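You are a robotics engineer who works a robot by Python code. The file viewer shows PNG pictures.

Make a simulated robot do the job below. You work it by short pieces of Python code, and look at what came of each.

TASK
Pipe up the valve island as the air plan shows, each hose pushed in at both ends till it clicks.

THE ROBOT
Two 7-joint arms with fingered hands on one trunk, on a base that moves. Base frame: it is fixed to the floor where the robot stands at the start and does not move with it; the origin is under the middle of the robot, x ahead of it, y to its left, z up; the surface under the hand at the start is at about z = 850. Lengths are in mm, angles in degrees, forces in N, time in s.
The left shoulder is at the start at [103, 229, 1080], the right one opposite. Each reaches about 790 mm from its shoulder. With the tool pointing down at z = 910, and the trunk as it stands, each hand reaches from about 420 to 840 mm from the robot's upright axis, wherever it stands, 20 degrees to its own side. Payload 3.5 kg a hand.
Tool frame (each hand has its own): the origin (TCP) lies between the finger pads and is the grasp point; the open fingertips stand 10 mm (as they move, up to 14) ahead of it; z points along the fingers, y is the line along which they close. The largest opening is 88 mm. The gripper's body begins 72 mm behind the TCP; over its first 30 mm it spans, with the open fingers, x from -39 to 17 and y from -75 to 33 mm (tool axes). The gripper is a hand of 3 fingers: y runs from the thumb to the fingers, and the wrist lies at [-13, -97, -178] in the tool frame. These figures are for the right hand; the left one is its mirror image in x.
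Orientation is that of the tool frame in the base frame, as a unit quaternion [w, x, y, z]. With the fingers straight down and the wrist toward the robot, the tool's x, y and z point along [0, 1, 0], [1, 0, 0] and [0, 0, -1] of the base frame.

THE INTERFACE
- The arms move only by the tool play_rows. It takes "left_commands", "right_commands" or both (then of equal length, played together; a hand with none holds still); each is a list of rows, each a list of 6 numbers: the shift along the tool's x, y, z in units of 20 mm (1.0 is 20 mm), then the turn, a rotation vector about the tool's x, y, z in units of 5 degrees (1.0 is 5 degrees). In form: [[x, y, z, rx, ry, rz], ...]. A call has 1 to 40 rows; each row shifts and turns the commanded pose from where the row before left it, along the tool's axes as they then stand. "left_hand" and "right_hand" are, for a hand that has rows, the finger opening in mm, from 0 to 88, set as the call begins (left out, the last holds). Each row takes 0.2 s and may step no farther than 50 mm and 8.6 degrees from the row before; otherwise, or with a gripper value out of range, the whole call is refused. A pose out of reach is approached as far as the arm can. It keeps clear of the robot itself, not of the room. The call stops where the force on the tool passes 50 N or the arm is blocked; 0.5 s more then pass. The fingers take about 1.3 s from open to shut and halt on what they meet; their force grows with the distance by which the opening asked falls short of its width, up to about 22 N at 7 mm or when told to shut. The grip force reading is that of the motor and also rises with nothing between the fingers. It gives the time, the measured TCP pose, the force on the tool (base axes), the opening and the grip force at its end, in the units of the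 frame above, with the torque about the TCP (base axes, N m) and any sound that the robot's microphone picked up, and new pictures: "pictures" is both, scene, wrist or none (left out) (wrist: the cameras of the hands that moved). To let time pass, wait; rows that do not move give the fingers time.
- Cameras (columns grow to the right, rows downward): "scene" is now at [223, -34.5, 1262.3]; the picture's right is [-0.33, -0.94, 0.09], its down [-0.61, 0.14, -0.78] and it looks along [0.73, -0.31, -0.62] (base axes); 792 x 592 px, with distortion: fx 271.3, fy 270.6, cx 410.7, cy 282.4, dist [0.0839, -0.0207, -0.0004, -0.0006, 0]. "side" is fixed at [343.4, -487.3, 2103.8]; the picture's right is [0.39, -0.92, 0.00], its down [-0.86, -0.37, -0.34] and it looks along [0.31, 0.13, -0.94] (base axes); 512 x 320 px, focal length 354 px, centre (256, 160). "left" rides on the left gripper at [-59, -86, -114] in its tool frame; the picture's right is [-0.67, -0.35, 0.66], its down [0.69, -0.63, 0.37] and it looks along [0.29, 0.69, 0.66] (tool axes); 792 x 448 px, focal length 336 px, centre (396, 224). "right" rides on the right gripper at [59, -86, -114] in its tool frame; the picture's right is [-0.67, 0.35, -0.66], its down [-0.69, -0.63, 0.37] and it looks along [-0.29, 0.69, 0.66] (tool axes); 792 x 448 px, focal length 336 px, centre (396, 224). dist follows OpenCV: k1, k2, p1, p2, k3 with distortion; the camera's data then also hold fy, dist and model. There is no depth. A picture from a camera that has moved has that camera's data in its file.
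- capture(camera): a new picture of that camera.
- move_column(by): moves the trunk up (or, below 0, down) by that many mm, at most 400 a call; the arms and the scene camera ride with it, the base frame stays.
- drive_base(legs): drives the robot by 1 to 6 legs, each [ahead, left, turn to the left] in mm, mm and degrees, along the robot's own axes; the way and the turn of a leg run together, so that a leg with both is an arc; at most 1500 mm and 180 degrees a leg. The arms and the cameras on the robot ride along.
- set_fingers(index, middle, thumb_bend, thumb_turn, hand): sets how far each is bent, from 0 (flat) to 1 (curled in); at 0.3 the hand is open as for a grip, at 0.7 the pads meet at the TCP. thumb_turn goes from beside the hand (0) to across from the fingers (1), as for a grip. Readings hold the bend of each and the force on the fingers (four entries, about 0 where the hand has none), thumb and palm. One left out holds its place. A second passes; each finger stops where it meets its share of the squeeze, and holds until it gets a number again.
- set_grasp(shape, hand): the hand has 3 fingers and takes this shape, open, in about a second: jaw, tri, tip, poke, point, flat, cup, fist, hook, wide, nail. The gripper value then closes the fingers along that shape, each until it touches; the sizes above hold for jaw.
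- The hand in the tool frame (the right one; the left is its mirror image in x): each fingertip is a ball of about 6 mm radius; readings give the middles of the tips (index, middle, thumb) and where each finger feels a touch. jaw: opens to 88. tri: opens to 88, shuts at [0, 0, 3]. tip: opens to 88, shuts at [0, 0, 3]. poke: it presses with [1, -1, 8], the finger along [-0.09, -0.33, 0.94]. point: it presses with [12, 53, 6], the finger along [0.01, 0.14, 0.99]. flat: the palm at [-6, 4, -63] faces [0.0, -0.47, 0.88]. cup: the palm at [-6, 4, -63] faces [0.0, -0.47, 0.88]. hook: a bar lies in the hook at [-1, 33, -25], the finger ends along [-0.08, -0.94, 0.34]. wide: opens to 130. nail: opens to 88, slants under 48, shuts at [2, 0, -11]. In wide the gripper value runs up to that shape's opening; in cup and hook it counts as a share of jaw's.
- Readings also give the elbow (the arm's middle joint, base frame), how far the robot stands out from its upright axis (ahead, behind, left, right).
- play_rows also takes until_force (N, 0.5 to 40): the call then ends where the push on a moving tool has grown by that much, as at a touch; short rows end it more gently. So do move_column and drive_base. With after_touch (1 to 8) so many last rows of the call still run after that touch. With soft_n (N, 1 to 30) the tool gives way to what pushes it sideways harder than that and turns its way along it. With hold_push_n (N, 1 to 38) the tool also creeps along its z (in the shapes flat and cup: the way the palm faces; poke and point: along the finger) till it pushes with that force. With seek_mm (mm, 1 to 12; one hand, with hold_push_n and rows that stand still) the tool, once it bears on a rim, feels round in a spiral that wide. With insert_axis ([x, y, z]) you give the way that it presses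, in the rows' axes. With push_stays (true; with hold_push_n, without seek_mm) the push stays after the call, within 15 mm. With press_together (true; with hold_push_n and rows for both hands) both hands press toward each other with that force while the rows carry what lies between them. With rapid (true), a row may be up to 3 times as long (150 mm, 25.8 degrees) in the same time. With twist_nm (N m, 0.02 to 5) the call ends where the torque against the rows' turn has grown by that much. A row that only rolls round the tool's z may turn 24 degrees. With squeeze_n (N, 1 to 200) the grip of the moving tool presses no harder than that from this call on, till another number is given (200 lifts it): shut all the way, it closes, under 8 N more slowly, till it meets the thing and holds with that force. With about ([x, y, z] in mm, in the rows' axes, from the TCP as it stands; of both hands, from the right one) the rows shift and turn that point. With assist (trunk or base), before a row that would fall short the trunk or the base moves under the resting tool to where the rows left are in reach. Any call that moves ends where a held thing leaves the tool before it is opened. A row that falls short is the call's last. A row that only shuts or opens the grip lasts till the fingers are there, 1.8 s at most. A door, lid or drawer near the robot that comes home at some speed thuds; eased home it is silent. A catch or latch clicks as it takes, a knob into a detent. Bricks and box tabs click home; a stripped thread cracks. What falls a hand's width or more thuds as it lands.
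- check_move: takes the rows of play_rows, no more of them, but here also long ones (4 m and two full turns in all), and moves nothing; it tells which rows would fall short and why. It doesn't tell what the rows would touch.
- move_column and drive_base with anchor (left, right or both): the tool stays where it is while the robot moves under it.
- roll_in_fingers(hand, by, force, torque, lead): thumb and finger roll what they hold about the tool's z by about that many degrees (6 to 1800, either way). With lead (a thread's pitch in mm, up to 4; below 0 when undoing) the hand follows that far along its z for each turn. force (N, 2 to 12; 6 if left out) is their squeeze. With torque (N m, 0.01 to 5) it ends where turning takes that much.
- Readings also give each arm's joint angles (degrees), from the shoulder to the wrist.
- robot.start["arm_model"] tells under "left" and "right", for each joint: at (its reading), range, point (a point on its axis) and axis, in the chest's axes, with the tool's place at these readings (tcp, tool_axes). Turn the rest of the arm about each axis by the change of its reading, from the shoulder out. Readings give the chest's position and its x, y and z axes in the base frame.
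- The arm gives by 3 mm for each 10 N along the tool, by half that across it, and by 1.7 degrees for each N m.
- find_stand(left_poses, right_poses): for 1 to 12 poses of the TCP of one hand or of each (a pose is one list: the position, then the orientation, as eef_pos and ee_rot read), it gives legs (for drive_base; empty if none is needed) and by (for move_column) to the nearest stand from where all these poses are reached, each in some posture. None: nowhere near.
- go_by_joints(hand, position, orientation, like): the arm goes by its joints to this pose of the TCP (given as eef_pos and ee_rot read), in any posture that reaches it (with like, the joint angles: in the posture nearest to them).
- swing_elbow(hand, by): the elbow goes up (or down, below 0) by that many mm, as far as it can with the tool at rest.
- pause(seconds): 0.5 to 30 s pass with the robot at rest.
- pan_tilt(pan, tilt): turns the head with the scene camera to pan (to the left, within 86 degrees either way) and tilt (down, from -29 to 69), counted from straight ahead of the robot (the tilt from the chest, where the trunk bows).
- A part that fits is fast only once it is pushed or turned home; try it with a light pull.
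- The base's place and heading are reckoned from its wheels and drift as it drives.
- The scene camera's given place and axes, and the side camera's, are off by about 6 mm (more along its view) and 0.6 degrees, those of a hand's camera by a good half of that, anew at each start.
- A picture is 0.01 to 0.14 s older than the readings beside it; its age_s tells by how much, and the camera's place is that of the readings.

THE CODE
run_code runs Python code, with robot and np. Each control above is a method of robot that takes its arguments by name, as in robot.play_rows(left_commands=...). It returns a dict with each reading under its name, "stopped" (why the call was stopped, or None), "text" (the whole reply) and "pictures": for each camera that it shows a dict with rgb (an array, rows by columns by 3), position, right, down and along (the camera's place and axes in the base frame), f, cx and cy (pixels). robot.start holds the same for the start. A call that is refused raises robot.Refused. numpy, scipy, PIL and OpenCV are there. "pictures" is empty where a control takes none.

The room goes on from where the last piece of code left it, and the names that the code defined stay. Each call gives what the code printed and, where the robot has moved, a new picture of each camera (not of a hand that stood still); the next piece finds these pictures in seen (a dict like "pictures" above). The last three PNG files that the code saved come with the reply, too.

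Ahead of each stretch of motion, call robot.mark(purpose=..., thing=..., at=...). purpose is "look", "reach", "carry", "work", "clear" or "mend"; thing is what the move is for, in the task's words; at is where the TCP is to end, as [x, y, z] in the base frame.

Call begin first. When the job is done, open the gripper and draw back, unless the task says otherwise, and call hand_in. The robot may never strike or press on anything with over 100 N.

Request:
begin()

```text
The code runs in /workdir/runs/start0.
t: 0.0
left_eef_pos: [466.7, 28.5, 1285.2]
left_ee_rot: [0.0, 0.707, 0.707, -0.001]
left_ft_force: [0.4, -0.1, -0.1]
left_moment: [0.0, 0.01, 0.03]
left_gripper_width: 87.7
left_grip_force: 0.1
left_shape: jaw
left_bend: [0.3, 0.3, 0.3, 0.97]
left_finger forces: [0.0, 0.0, 0.0, 0.0, 0.0, 0.0]
left_fingertips: [[-5.0, 49.1, 1.5], [8.8, 50.0, 3.1], [-1.1, -49.8, 0.5]]
left_joint angles: [157.5, 47.5, -82.4, 74.5, 148.8, -123.9, 105.0]
left_elbow: [274.1, 275.1, 1324.2]
right_eef_pos: [413.7, -369.8, 1332.7]
right_ee_rot: [0.0, 0.708, 0.706, 0.001]
right_ft_force: [0.5, 0.4, 0.4]
right_moment: [-0.01, 0.01, -0.01]
right_gripper_width: 87.4
right_grip_force: 0.0
right_shape: jaw
right_bend: [0.3, 0.3, 0.3, 0.97]
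right_finger forces: [0.0, 0.0, 0.0, 0.0, 0.1, 0.1]
right_fingertips: [[5.7, 48.7, 1.7], [-8.5, 49.5, 2.9], [0.1, -50.2, 0.8]]
right_joint angles: [163.1, 87.5, -84.2, 74.2, 164.3, -151.4, 85.7]
right_elbow: [185.1, -454.5, 1262.9]
trunk travel left (down, up): [-140.0, 315.0]
robot x, y, heading: [-2.8, 0.9, 0.0]
stands out: [531.0, 235.0, 337.0, 518.0]
chest position: [51.4, -1.4, 1055.4]
chest axes: [[0.9655, 0.0003, -0.2606], [0.0, 1.0, 0.0012], [0.2606, -0.0011, 0.9655]]
head pan, tilt: [-19.8, 23.9]
at 0 s; pictures: scene, right, left, side
```

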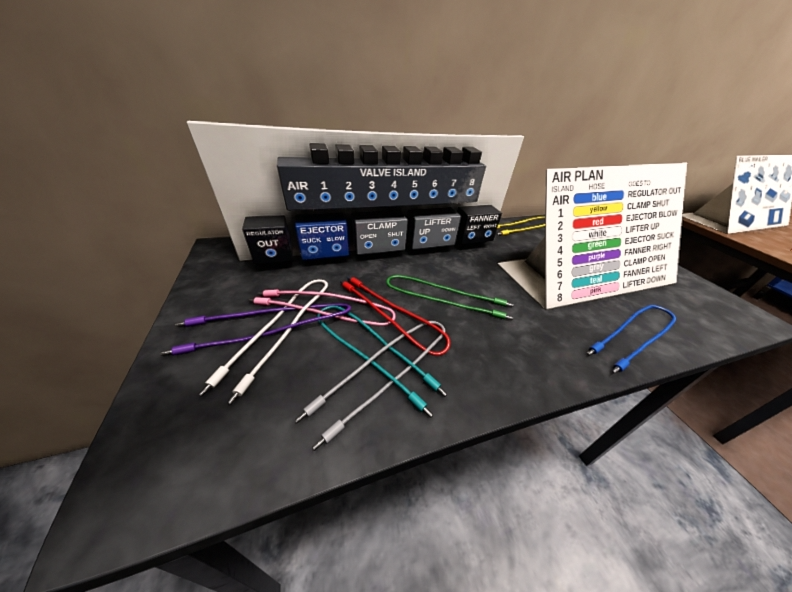

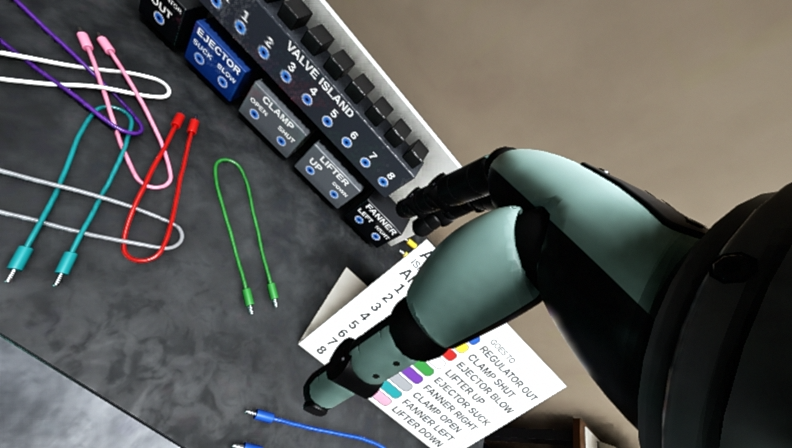

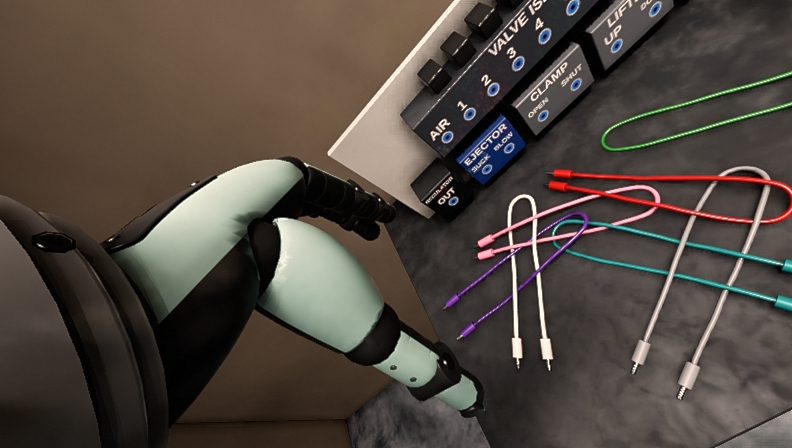

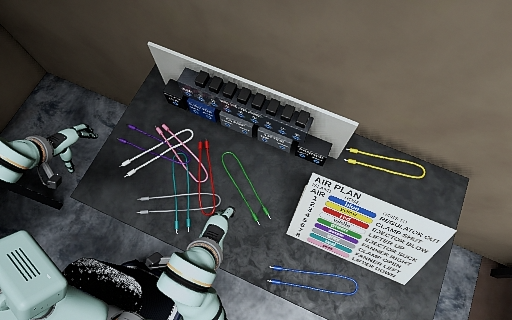

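```python
import os, json, cv2, time
from PIL import Image
print(os.getcwd(), os.listdir('.'))
print(robot.start.keys())
print(robot.start['arm_model'])
for k,v in robot.start['pictures'].items():
    print(k, {a:(b if a!='rgb' else b.shape) for a,b in v.items()})
P0=robot.start['pictures']
def crop(img,x0,y0,x1,y1,s,name):
    im=Image.fromarray(img[y0:y1,x0:x1]).resize(((x1-x0)*s,(y1-y0)*s),Image.BICUBIC); im.save(name)
crop(P0['scene']['rgb'],530,150,710,320,6,'a.png')
crop(P0['scene']['rgb'],220,120,540,290,5,'b.png')
crop(P0['scene']['rgb'],140,250,540,470,4,'c.png')
```

```text
/workdir/runs/start0 ['now.json', '.link', '.new', '.mark', '.shown', 'printed.txt', 'pics']
dict_keys(['stopped', 'text', 't', 'left_eef_pos', 'left_ee_rot', 'left_ft_force', 'left_moment', 'left_gripper_width', 'left_grip_force', 'left_shape', 'left_bend', 'left_finger forces', 'left_fingertips', 'left_joint angles', 'left_elbow', 'right_eef_pos', 'right_ee_rot', 'right_ft_force', 'right_moment', 'right_gripper_width', 'right_grip_force', 'right_shape', 'right_bend', 'right_finger forces', 'right_fingertips', 'right_joint angles', 'right_elbow', 'trunk travel left (down, up)', 'robot x, y, heading', 'stands out', 'chest position', 'chest axes', 'head pan, tilt', 'pictures', 'arm_model'])
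{'left': {'at': [157.51, 47.5, -82.37, 74.51, 148.78, -123.94, 104.99], 'range': [[-66.0, 170.0], [-23.0, 147.0], [-147.0, 147.0], [2.0, 144.0], [-164.0, 164.0], [-164.0, 164.0], [-172.0, 172.0]], 'point': [[36.3, 174.2, 0.3], [43.8, 230.3, 36.9], [73.4, 252.7, 119.3], [144.3, 276.8, 318.4], [166.9, 211.8, 385.2], [196.5, 43.2, 477.3], [240.0, 43.1, 443.6]], 'axis': [[0.0007, -0.9557, -0.2945], [-0.9252, -0.1124, 0.3625], [-0.3273, -0.2474, -0.912], [0.9425, -0.0164, -0.3338], [-0.1526, 0.8676, -0.4734], [-0.9077, 0.223, -0.3554], [-0.7905, 0.001, 0.6124]], 'slides': [False, False, False, False, False, False, False], 'tcp': [336.7, 30.3, 331.2], 'tool_axes': [[-0.0003, 1.0, -0.0019], [0.9649, 0.0008, 0.2628], [0.2628, -0.0018, -0.9649]]}, 'right': {'at': [163.14, 87.54, -84.22, 74.21, 164.26, -151.44, 85.73], 'range': [[-66.0, 170.0], [-23.0, 147.0], [-147.0, 147.0], [2.0, 144.0], [-164.0, 164.0], [-164.0, 164.0], [-172.0, 172.0]], 'point': [[36.2, -171.8, 0.7], [41.8, -227.6, 38.0], [50.4, -300.3, 91.0], [75.5, -452.6, 237.5], [94.4, -447.3, 331.4], [131.8, -378.7, 509.4], [175.3, -378.8, 475.7]], 'axis': [[-0.0013, -0.955, 0.2966], [0.9579, -0.0863, -0.2738], [0.0953, -0.804, 0.587], [-0.9803, 0.0266, 0.1957], [0.1923, 0.3528, 0.9157], [0.9238, -0.0654, 0.3774], [0.7912, -0.0016, -0.6116]], 'slides': [False, False, False, False, False, False, False], 'tcp': [272.2, -366.4, 363.4], 'tool_axes': [[0.0013, 1.0, -0.001], [0.9646, -0.001, 0.2638], [0.2638, -0.0013, -0.9646]]}}
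scene {'position': array([ 223. ,  -34.5, 1262.3]), 'right': array([-0.3267, -0.9411,  0.0871]), 'down': array([-0.6061,  0.1379, -0.7833]), 'along': array([ 0.7252, -0.3087, -0.6155]), 'f': 271.3, 'cx': 410.7, 'cy': 282.4, 'fy': 270.6, 'dist': array([ 0.0839, -0.0207, -0.0004, -0.0006,  0.    ]), 'model': 'radial', 'age_s': 0.025, 'rgb': (592, 792, 3)}
right {'position': array([ 329.2, -309.8, 1443.9]), 'right': array([ 0.3491, -0.6713,  0.6539]), 'down': array([-0.6309, -0.6843, -0.3657]), 'along': array([ 0.6929, -0.2849, -0.6624]), 'f': 336.4, 'cx': 396.0, 'cy': 224.0, 'age_s': 0.053, 'rgb': (448, 792, 3)}
left {'position': array([ 381.9,  -31.8, 1399.6]), 'right': array([-0.3489, -0.6699, -0.6554]), 'down': array([-0.6299,  0.6854, -0.3654]), 'along': array([ 0.6939,  0.2853, -0.6611]), 'f': 336.4, 'cx': 396.0, 'cy': 224.0, 'age_s': 0.024, 'rgb': (448, 792, 3)}
side {'position': array([ 343.4, -487.3, 2103.8]), 'right': array([ 0.3938, -0.9192,  0.    ]), 'down': array([-0.864 , -0.3701, -0.3415]), 'along': array([ 0.3139,  0.1345, -0.9399]), 'f': 354.5, 'cx': 256.0, 'cy': 160.0, 'age_s': 0.028, 'rgb': (320, 512, 3)}
at 0 s; pictures: a.png, b.png, c.png
```

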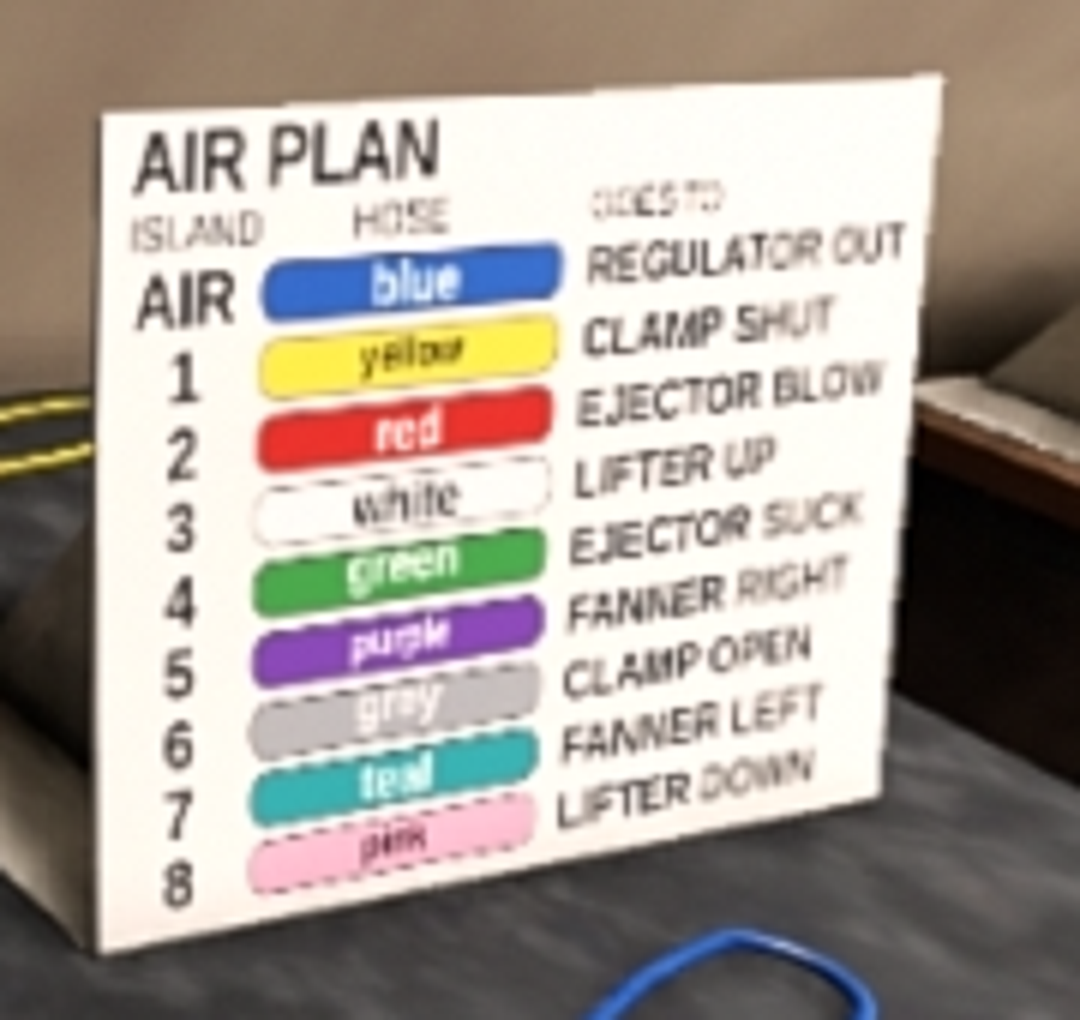

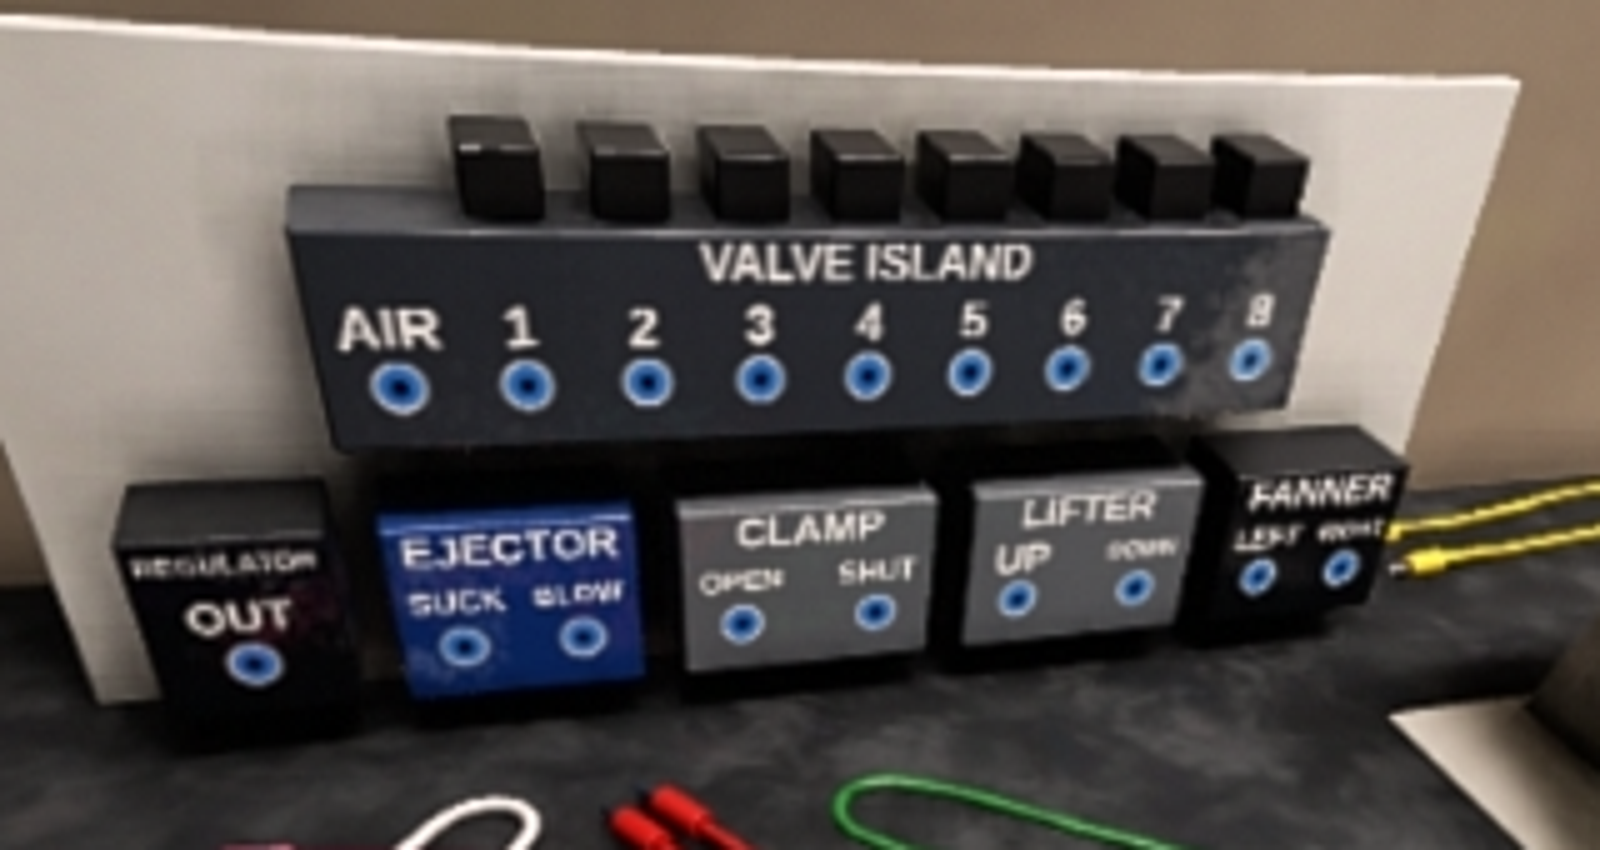

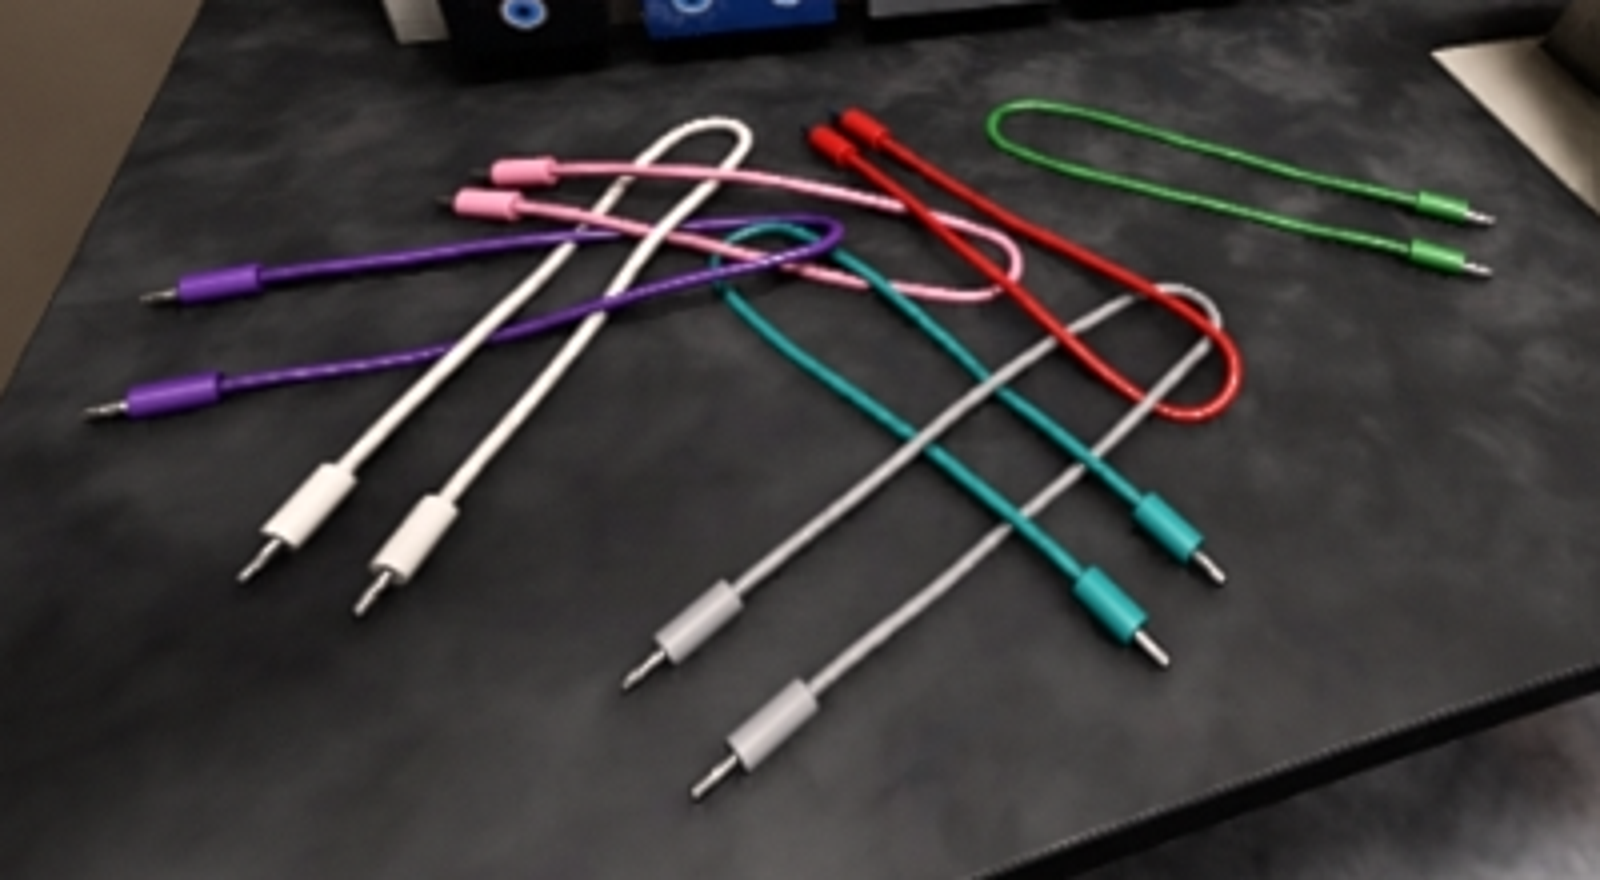

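```python
from scipy.spatial.transform import Rotation as Rot
from scipy.optimize import least_squares
np.set_printoptions(precision=2,suppress=True,linewidth=160)
def camR(c): return np.array([c['right'],c['down'],c['along']])
def proj(c,X):
    X=np.atleast_2d(np.array(X,float)); q=(X-c['position'])@camR(c).T
    x=q[:,0]/q[:,2]; y=q[:,1]/q[:,2]
    if 'dist' in c:
        k1,k2,p1,p2,k3=c['dist']; r2=x*x+y*y; f=1+k1*r2+k2*r2*r2+k3*r2**3
        x,y=x*f+2*p1*x*y+p2*(r2+2*x*x), y*f+p1*(r2+2*y*y)+2*p2*x*y
    return np.stack([c['f']*x+c['cx'],c.get('fy',c['f'])*y+c['cy']],1)
def ray(c,uv):
    x=(uv[0]-c['cx'])/c['f']; y=(uv[1]-c['cy'])/c.get('fy',c['f'])
    if 'dist' in c:
        k1,k2,p1,p2,k3=c['dist']; x0,y0=x,y
        for i in range(30):
            r2=x*x+y*y; f=1+k1*r2+k2*r2*r2+k3*r2**3
            x,y=(x0-(2*p1*x*y+p2*(r2+2*x*x)))/f,(y0-(p1*(r2+2*y*y)+2*p2*x*y))/f
    d=camR(c).T@np.array([x,y,1.]); return d/np.linalg.norm(d)
def onz(c,uv,z):
    d=ray(c,uv); return c['position']+d*(z-c['position'][2])/d[2]
def tri(obs):
    A=np.zeros((3,3));b=np.zeros(3)
    for c,uv in obs:
        d=ray(c,uv);M=np.eye(3)-np.outer(d,d);A+=M;b+=M@c['position']
    X=np.linalg.solve(A,b)
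    return X,[np.round(proj(c,X)[0]-uv,1) for c,uv in obs]
crop(P0['right']['rgb'],130,0,450,270,5,'a.png')
crop(P0['left']['rgb'],390,0,710,240,5,'b.png')
crop(P0['side']['rgb'],100,30,480,310,4,'c.png')
```

```text
at 0 s; pictures: a.png, b.png, c.png
```

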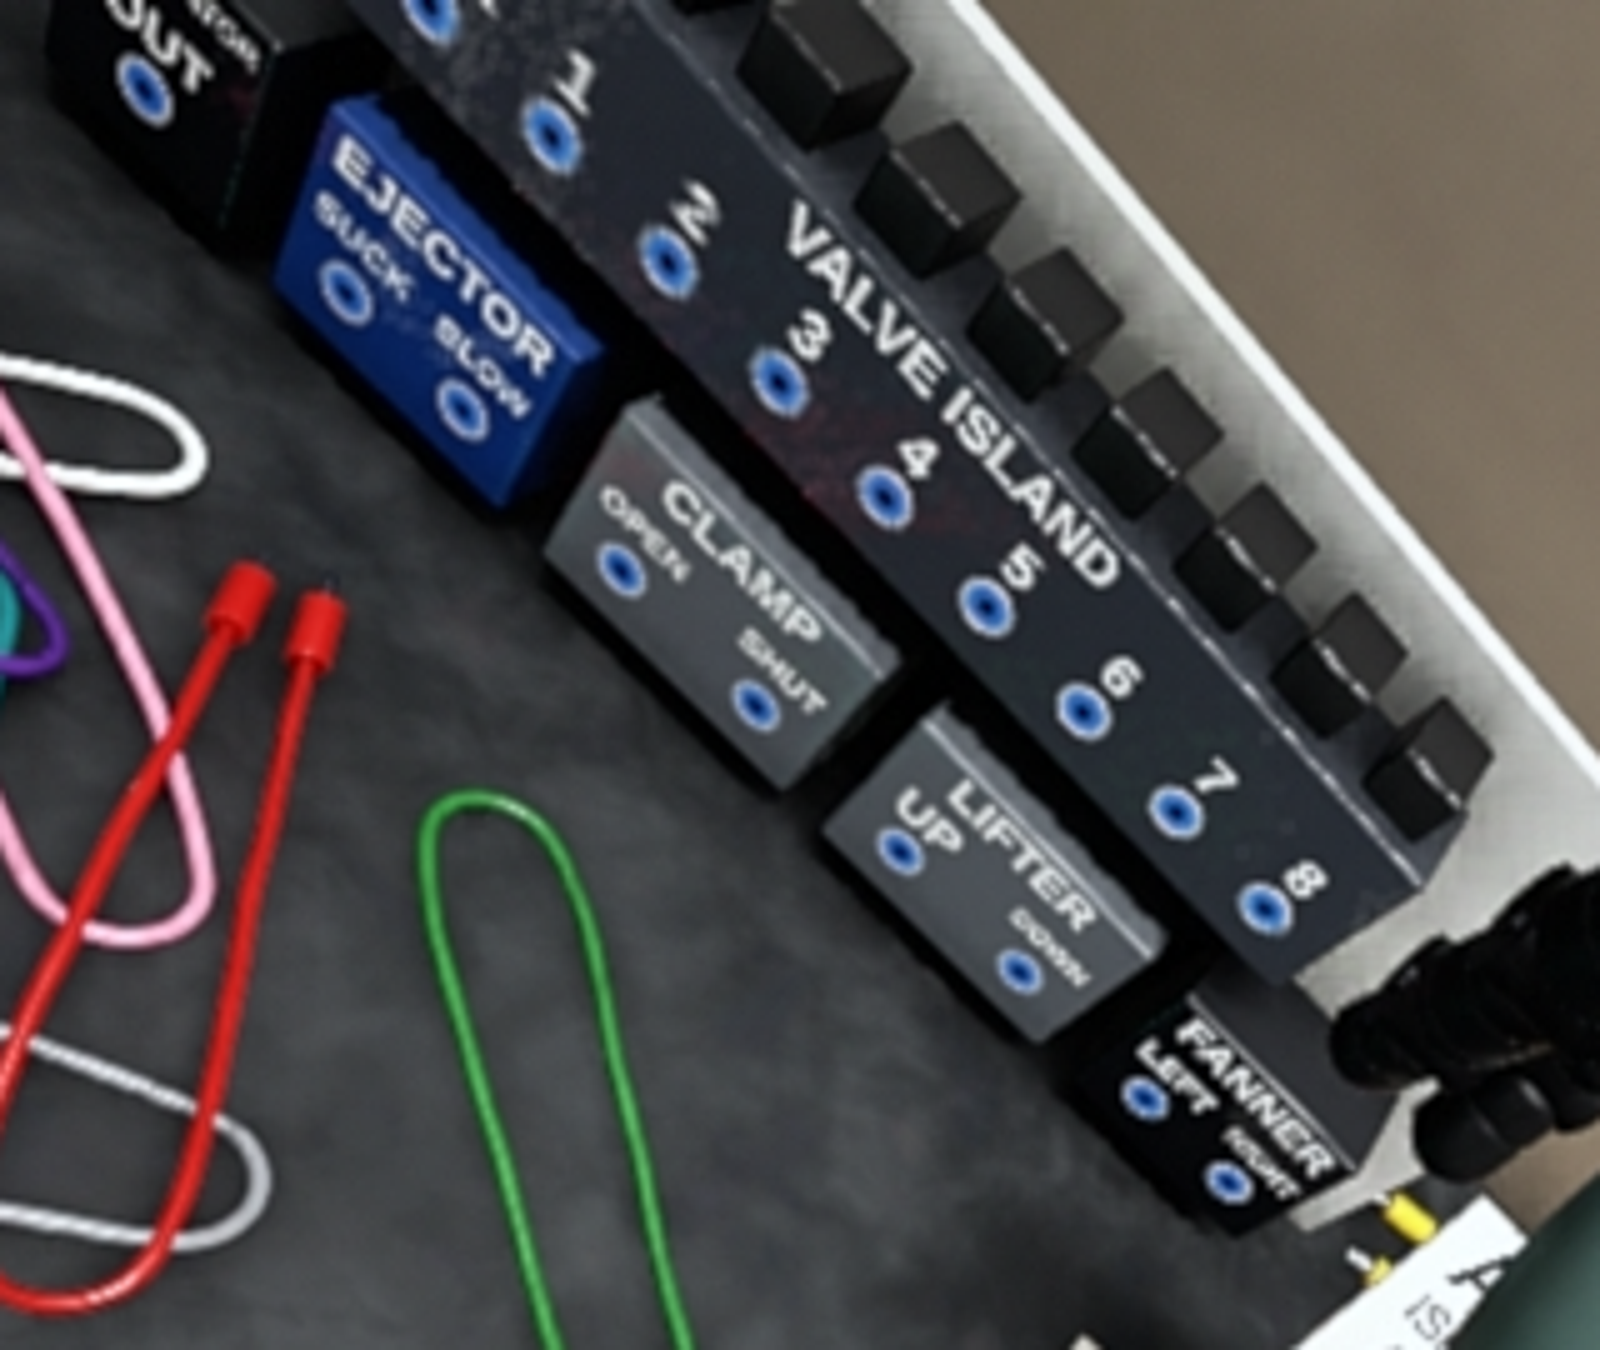

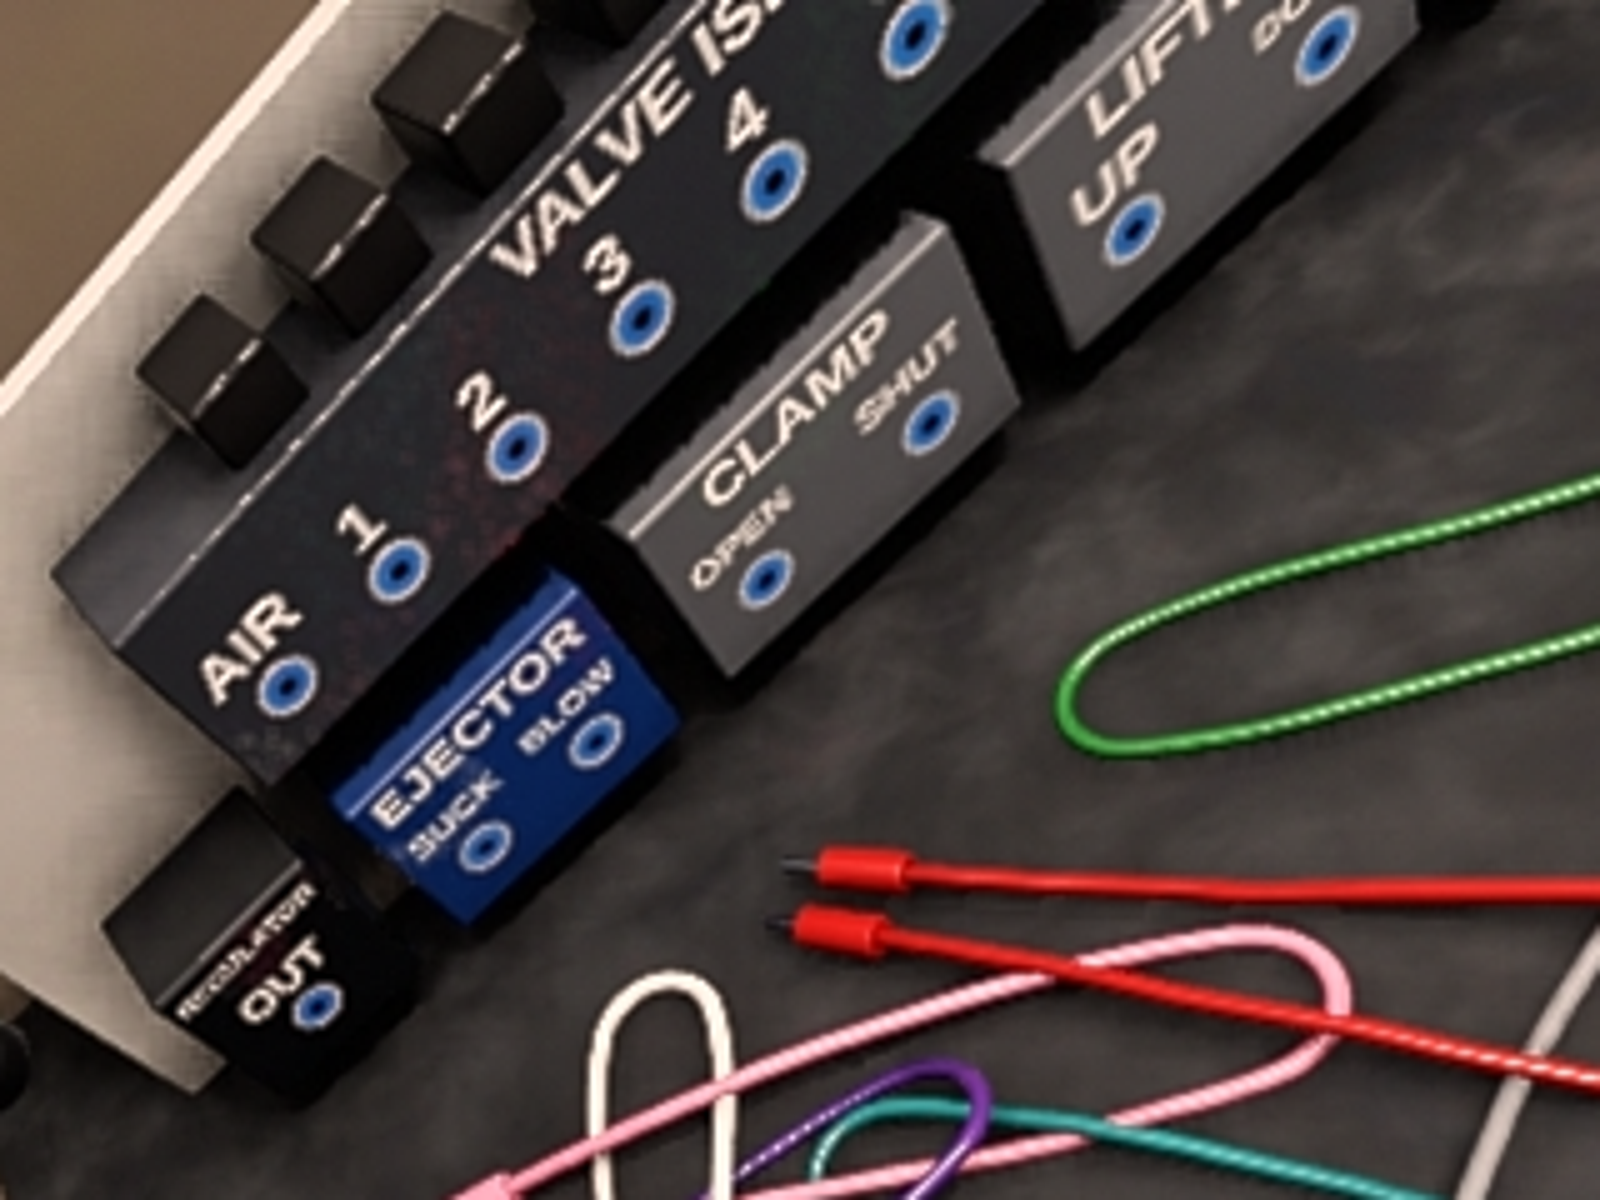

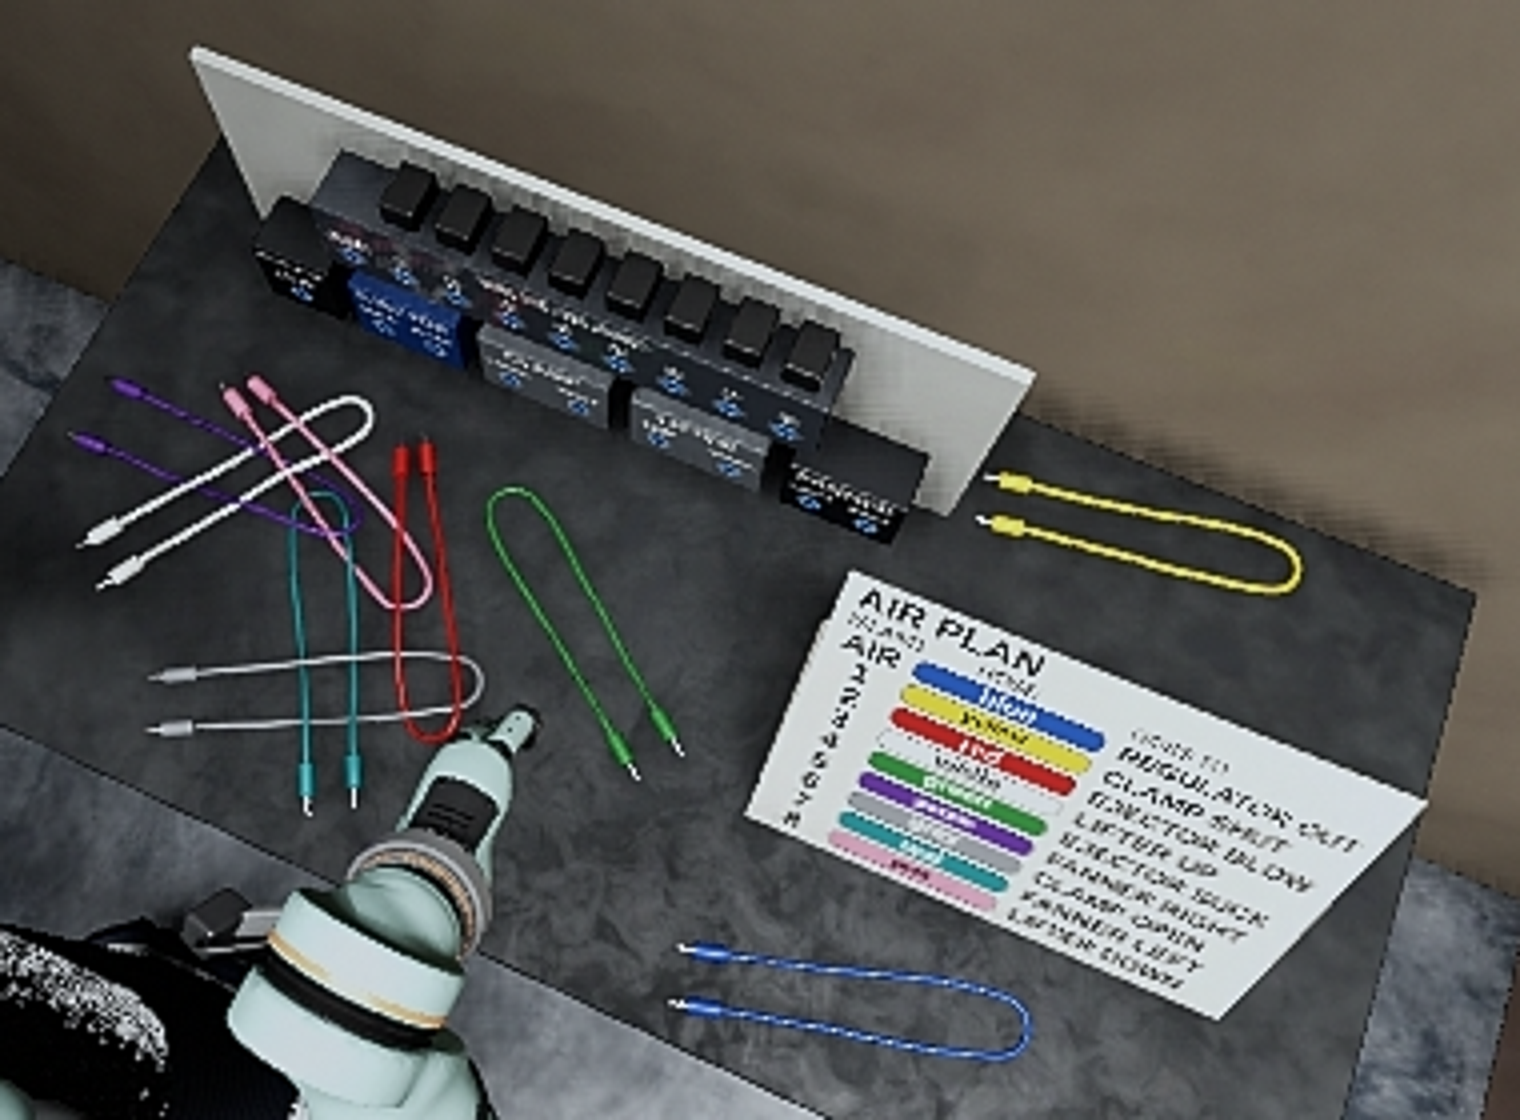

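```python
PN=['AIR','1','2','3','4','5','6','7','8','OUT','SUCK','BLOW','OPEN','SHUT','UP','DOWN','LEFT','RIGHT']
def cv(d,x0,y0,s): return {k:np.array([x0+v[0]/s,y0+v[1]/s]) for k,v in d.items()}
o_s=cv(dict(zip(PN,[(400,388),(527,385),(647,382),(761,379),(868,375),(970,372),(1067,368),(1160,364),(1250,360),(255,664),(464,647),(582,636),(743,623),(875,611),(1017,598),(1134,587),(1258,577),(1341,568)])),220,120,5)
o_r=cv(dict(zip(PN[1:],[(551,136),(668,262),(779,382),(885,497),(987,606),(1084,711),(1176,812),(1266,908),(145,91),(346,291),(463,410),(620,570),(756,704),(899,851),(1019,972),(1145,1098),(1229,1182)])),130,0,5)
o_l=cv({'AIR':(287,686),'1':(398,571),'2':(517,448),'3':(642,318),'4':(774,180),'5':(913,35),'OUT':(317,1005),'SUCK':(484,846),'BLOW':(594,741),'OPEN':(766,579),'SHUT':(930,423),'UP':(1133,230),'DOWN':(1325,46)},390,0,5)
o_d=cv(dict(zip(PN,[(352,254),(404,274),(457,295),(510,316),(563,338),(617,359),(672,381),(729,404),(787,428),(302,293),(381,324),(434,346),(511,378),(579,405),(658,437),(730,467),(809,499),(866,522)])),100,30,4)
ports0={}
for n in PN:
    ob=[(P0[k],o[n]) for k,o in [('scene',o_s),('right',o_r),('left',o_l),('side',o_d)] if n in o]
    X,e=tri(ob); ports0[n]=X; print(n,X,e)
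crop(P0['left']['rgb'],420,150,792,420,4,'a.png')
crop(P0['right']['rgb'],0,0,330,448,3,'b.png')
crop(P0['scene']['rgb'],470,200,720,400,5,'c.png')
```

```text
AIR [ 835.76  -22.36 1023.1 ] [array([ 1.2, -0.9]), array([-2.7,  2.6]), array([0.9, 0.8])]
1 [ 834.1   -72.49 1023.76] [array([ 0.7, -0.9]), array([1.1, 0.4]), array([-2.8,  2.6]), array([0.6, 1.1])]
2 [ 832.9  -123.32 1024.17] [array([ 0.5, -0.9]), array([1.2, 0.5]), array([-3.1,  2.6]), array([0.5, 1.2])]
3 [ 831.56 -173.9  1024.68] [array([ 0.1, -1. ]), array([1.3, 0.5]), array([-3.2,  2.6]), array([0.4, 1.4])]
4 [ 829.66 -224.16 1025.55] [array([-0.1, -1. ]), array([1.3, 0.4]), array([-3.2,  2.6]), array([0.4, 1.5])]
5 [ 829.01 -274.3  1025.61] [array([-0.4, -1. ]), array([1.2, 0.4]), array([-3.3,  2.6]), array([0.4, 1.6])]
6 [ 831.04 -323.49 1023.37] [array([-1.5, -0.4]), array([ 0.8, -0.1]), array([0.3, 1.1])]
7 [ 830.32 -374.52 1023.04] [array([-1.4, -0.3]), array([1.1, 0. ]), array([0.1, 1. ])]
8 [ 829.51 -425.92 1022.92] [array([-1.4, -0.2]), array([1.2, 0.4]), array([-0.1,  0.8])]
OUT [837.53  59.03 894.9 ] [array([ 1.4, -1.3]), array([0.7, 0.7]), array([-2.2,  2.9]), array([0.6, 0.6])]
SUCK [834.91 -29.25 897.07] [array([ 0.4, -1.5]), array([0.4, 0.4]), array([-2.7,  2.8]), array([1. , 1.2])]
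BLOW [833.63 -84.47 897.47] [array([ 0.5, -1.2]), array([0.6, 0.3]), array([-2.5,  2.6]), array([0.7, 1.1])]
OPEN [ 831.18 -164.04  898.  ] [array([ 0.2, -1.2]), array([1.2, 0.8]), array([-2.5,  2.5]), array([0.2, 1. ])]
SHUT [ 829.97 -234.33  898.72] [array([-0. , -1.2]), array([1. , 0.8]), array([-2.9,  2.4]), array([0.3, 1.2])]
UP [ 827.88 -314.59  899.32] [array([-0.2, -1. ]), array([1.2, 0.5]), array([-3.1,  2.5]), array([0.2, 1.4])]
DOWN [ 826.88 -385.6   899.05] [array([-0.2, -0.8]), array([1.3, 0.5]), array([-3.1,  2.6]), array([-0. ,  1.2])]
LEFT [ 828.39 -463.26  895.72] [array([-1.4, -0.5]), array([0.7, 0.2]), array([0.1, 1. ])]
RIGHT [ 827.35 -518.33  896.42] [array([-1.4, -0.4]), array([0.9, 0.2]), array([0.1, 1.1])]
at 0 s; pictures: a.png, b.png, c.png
```

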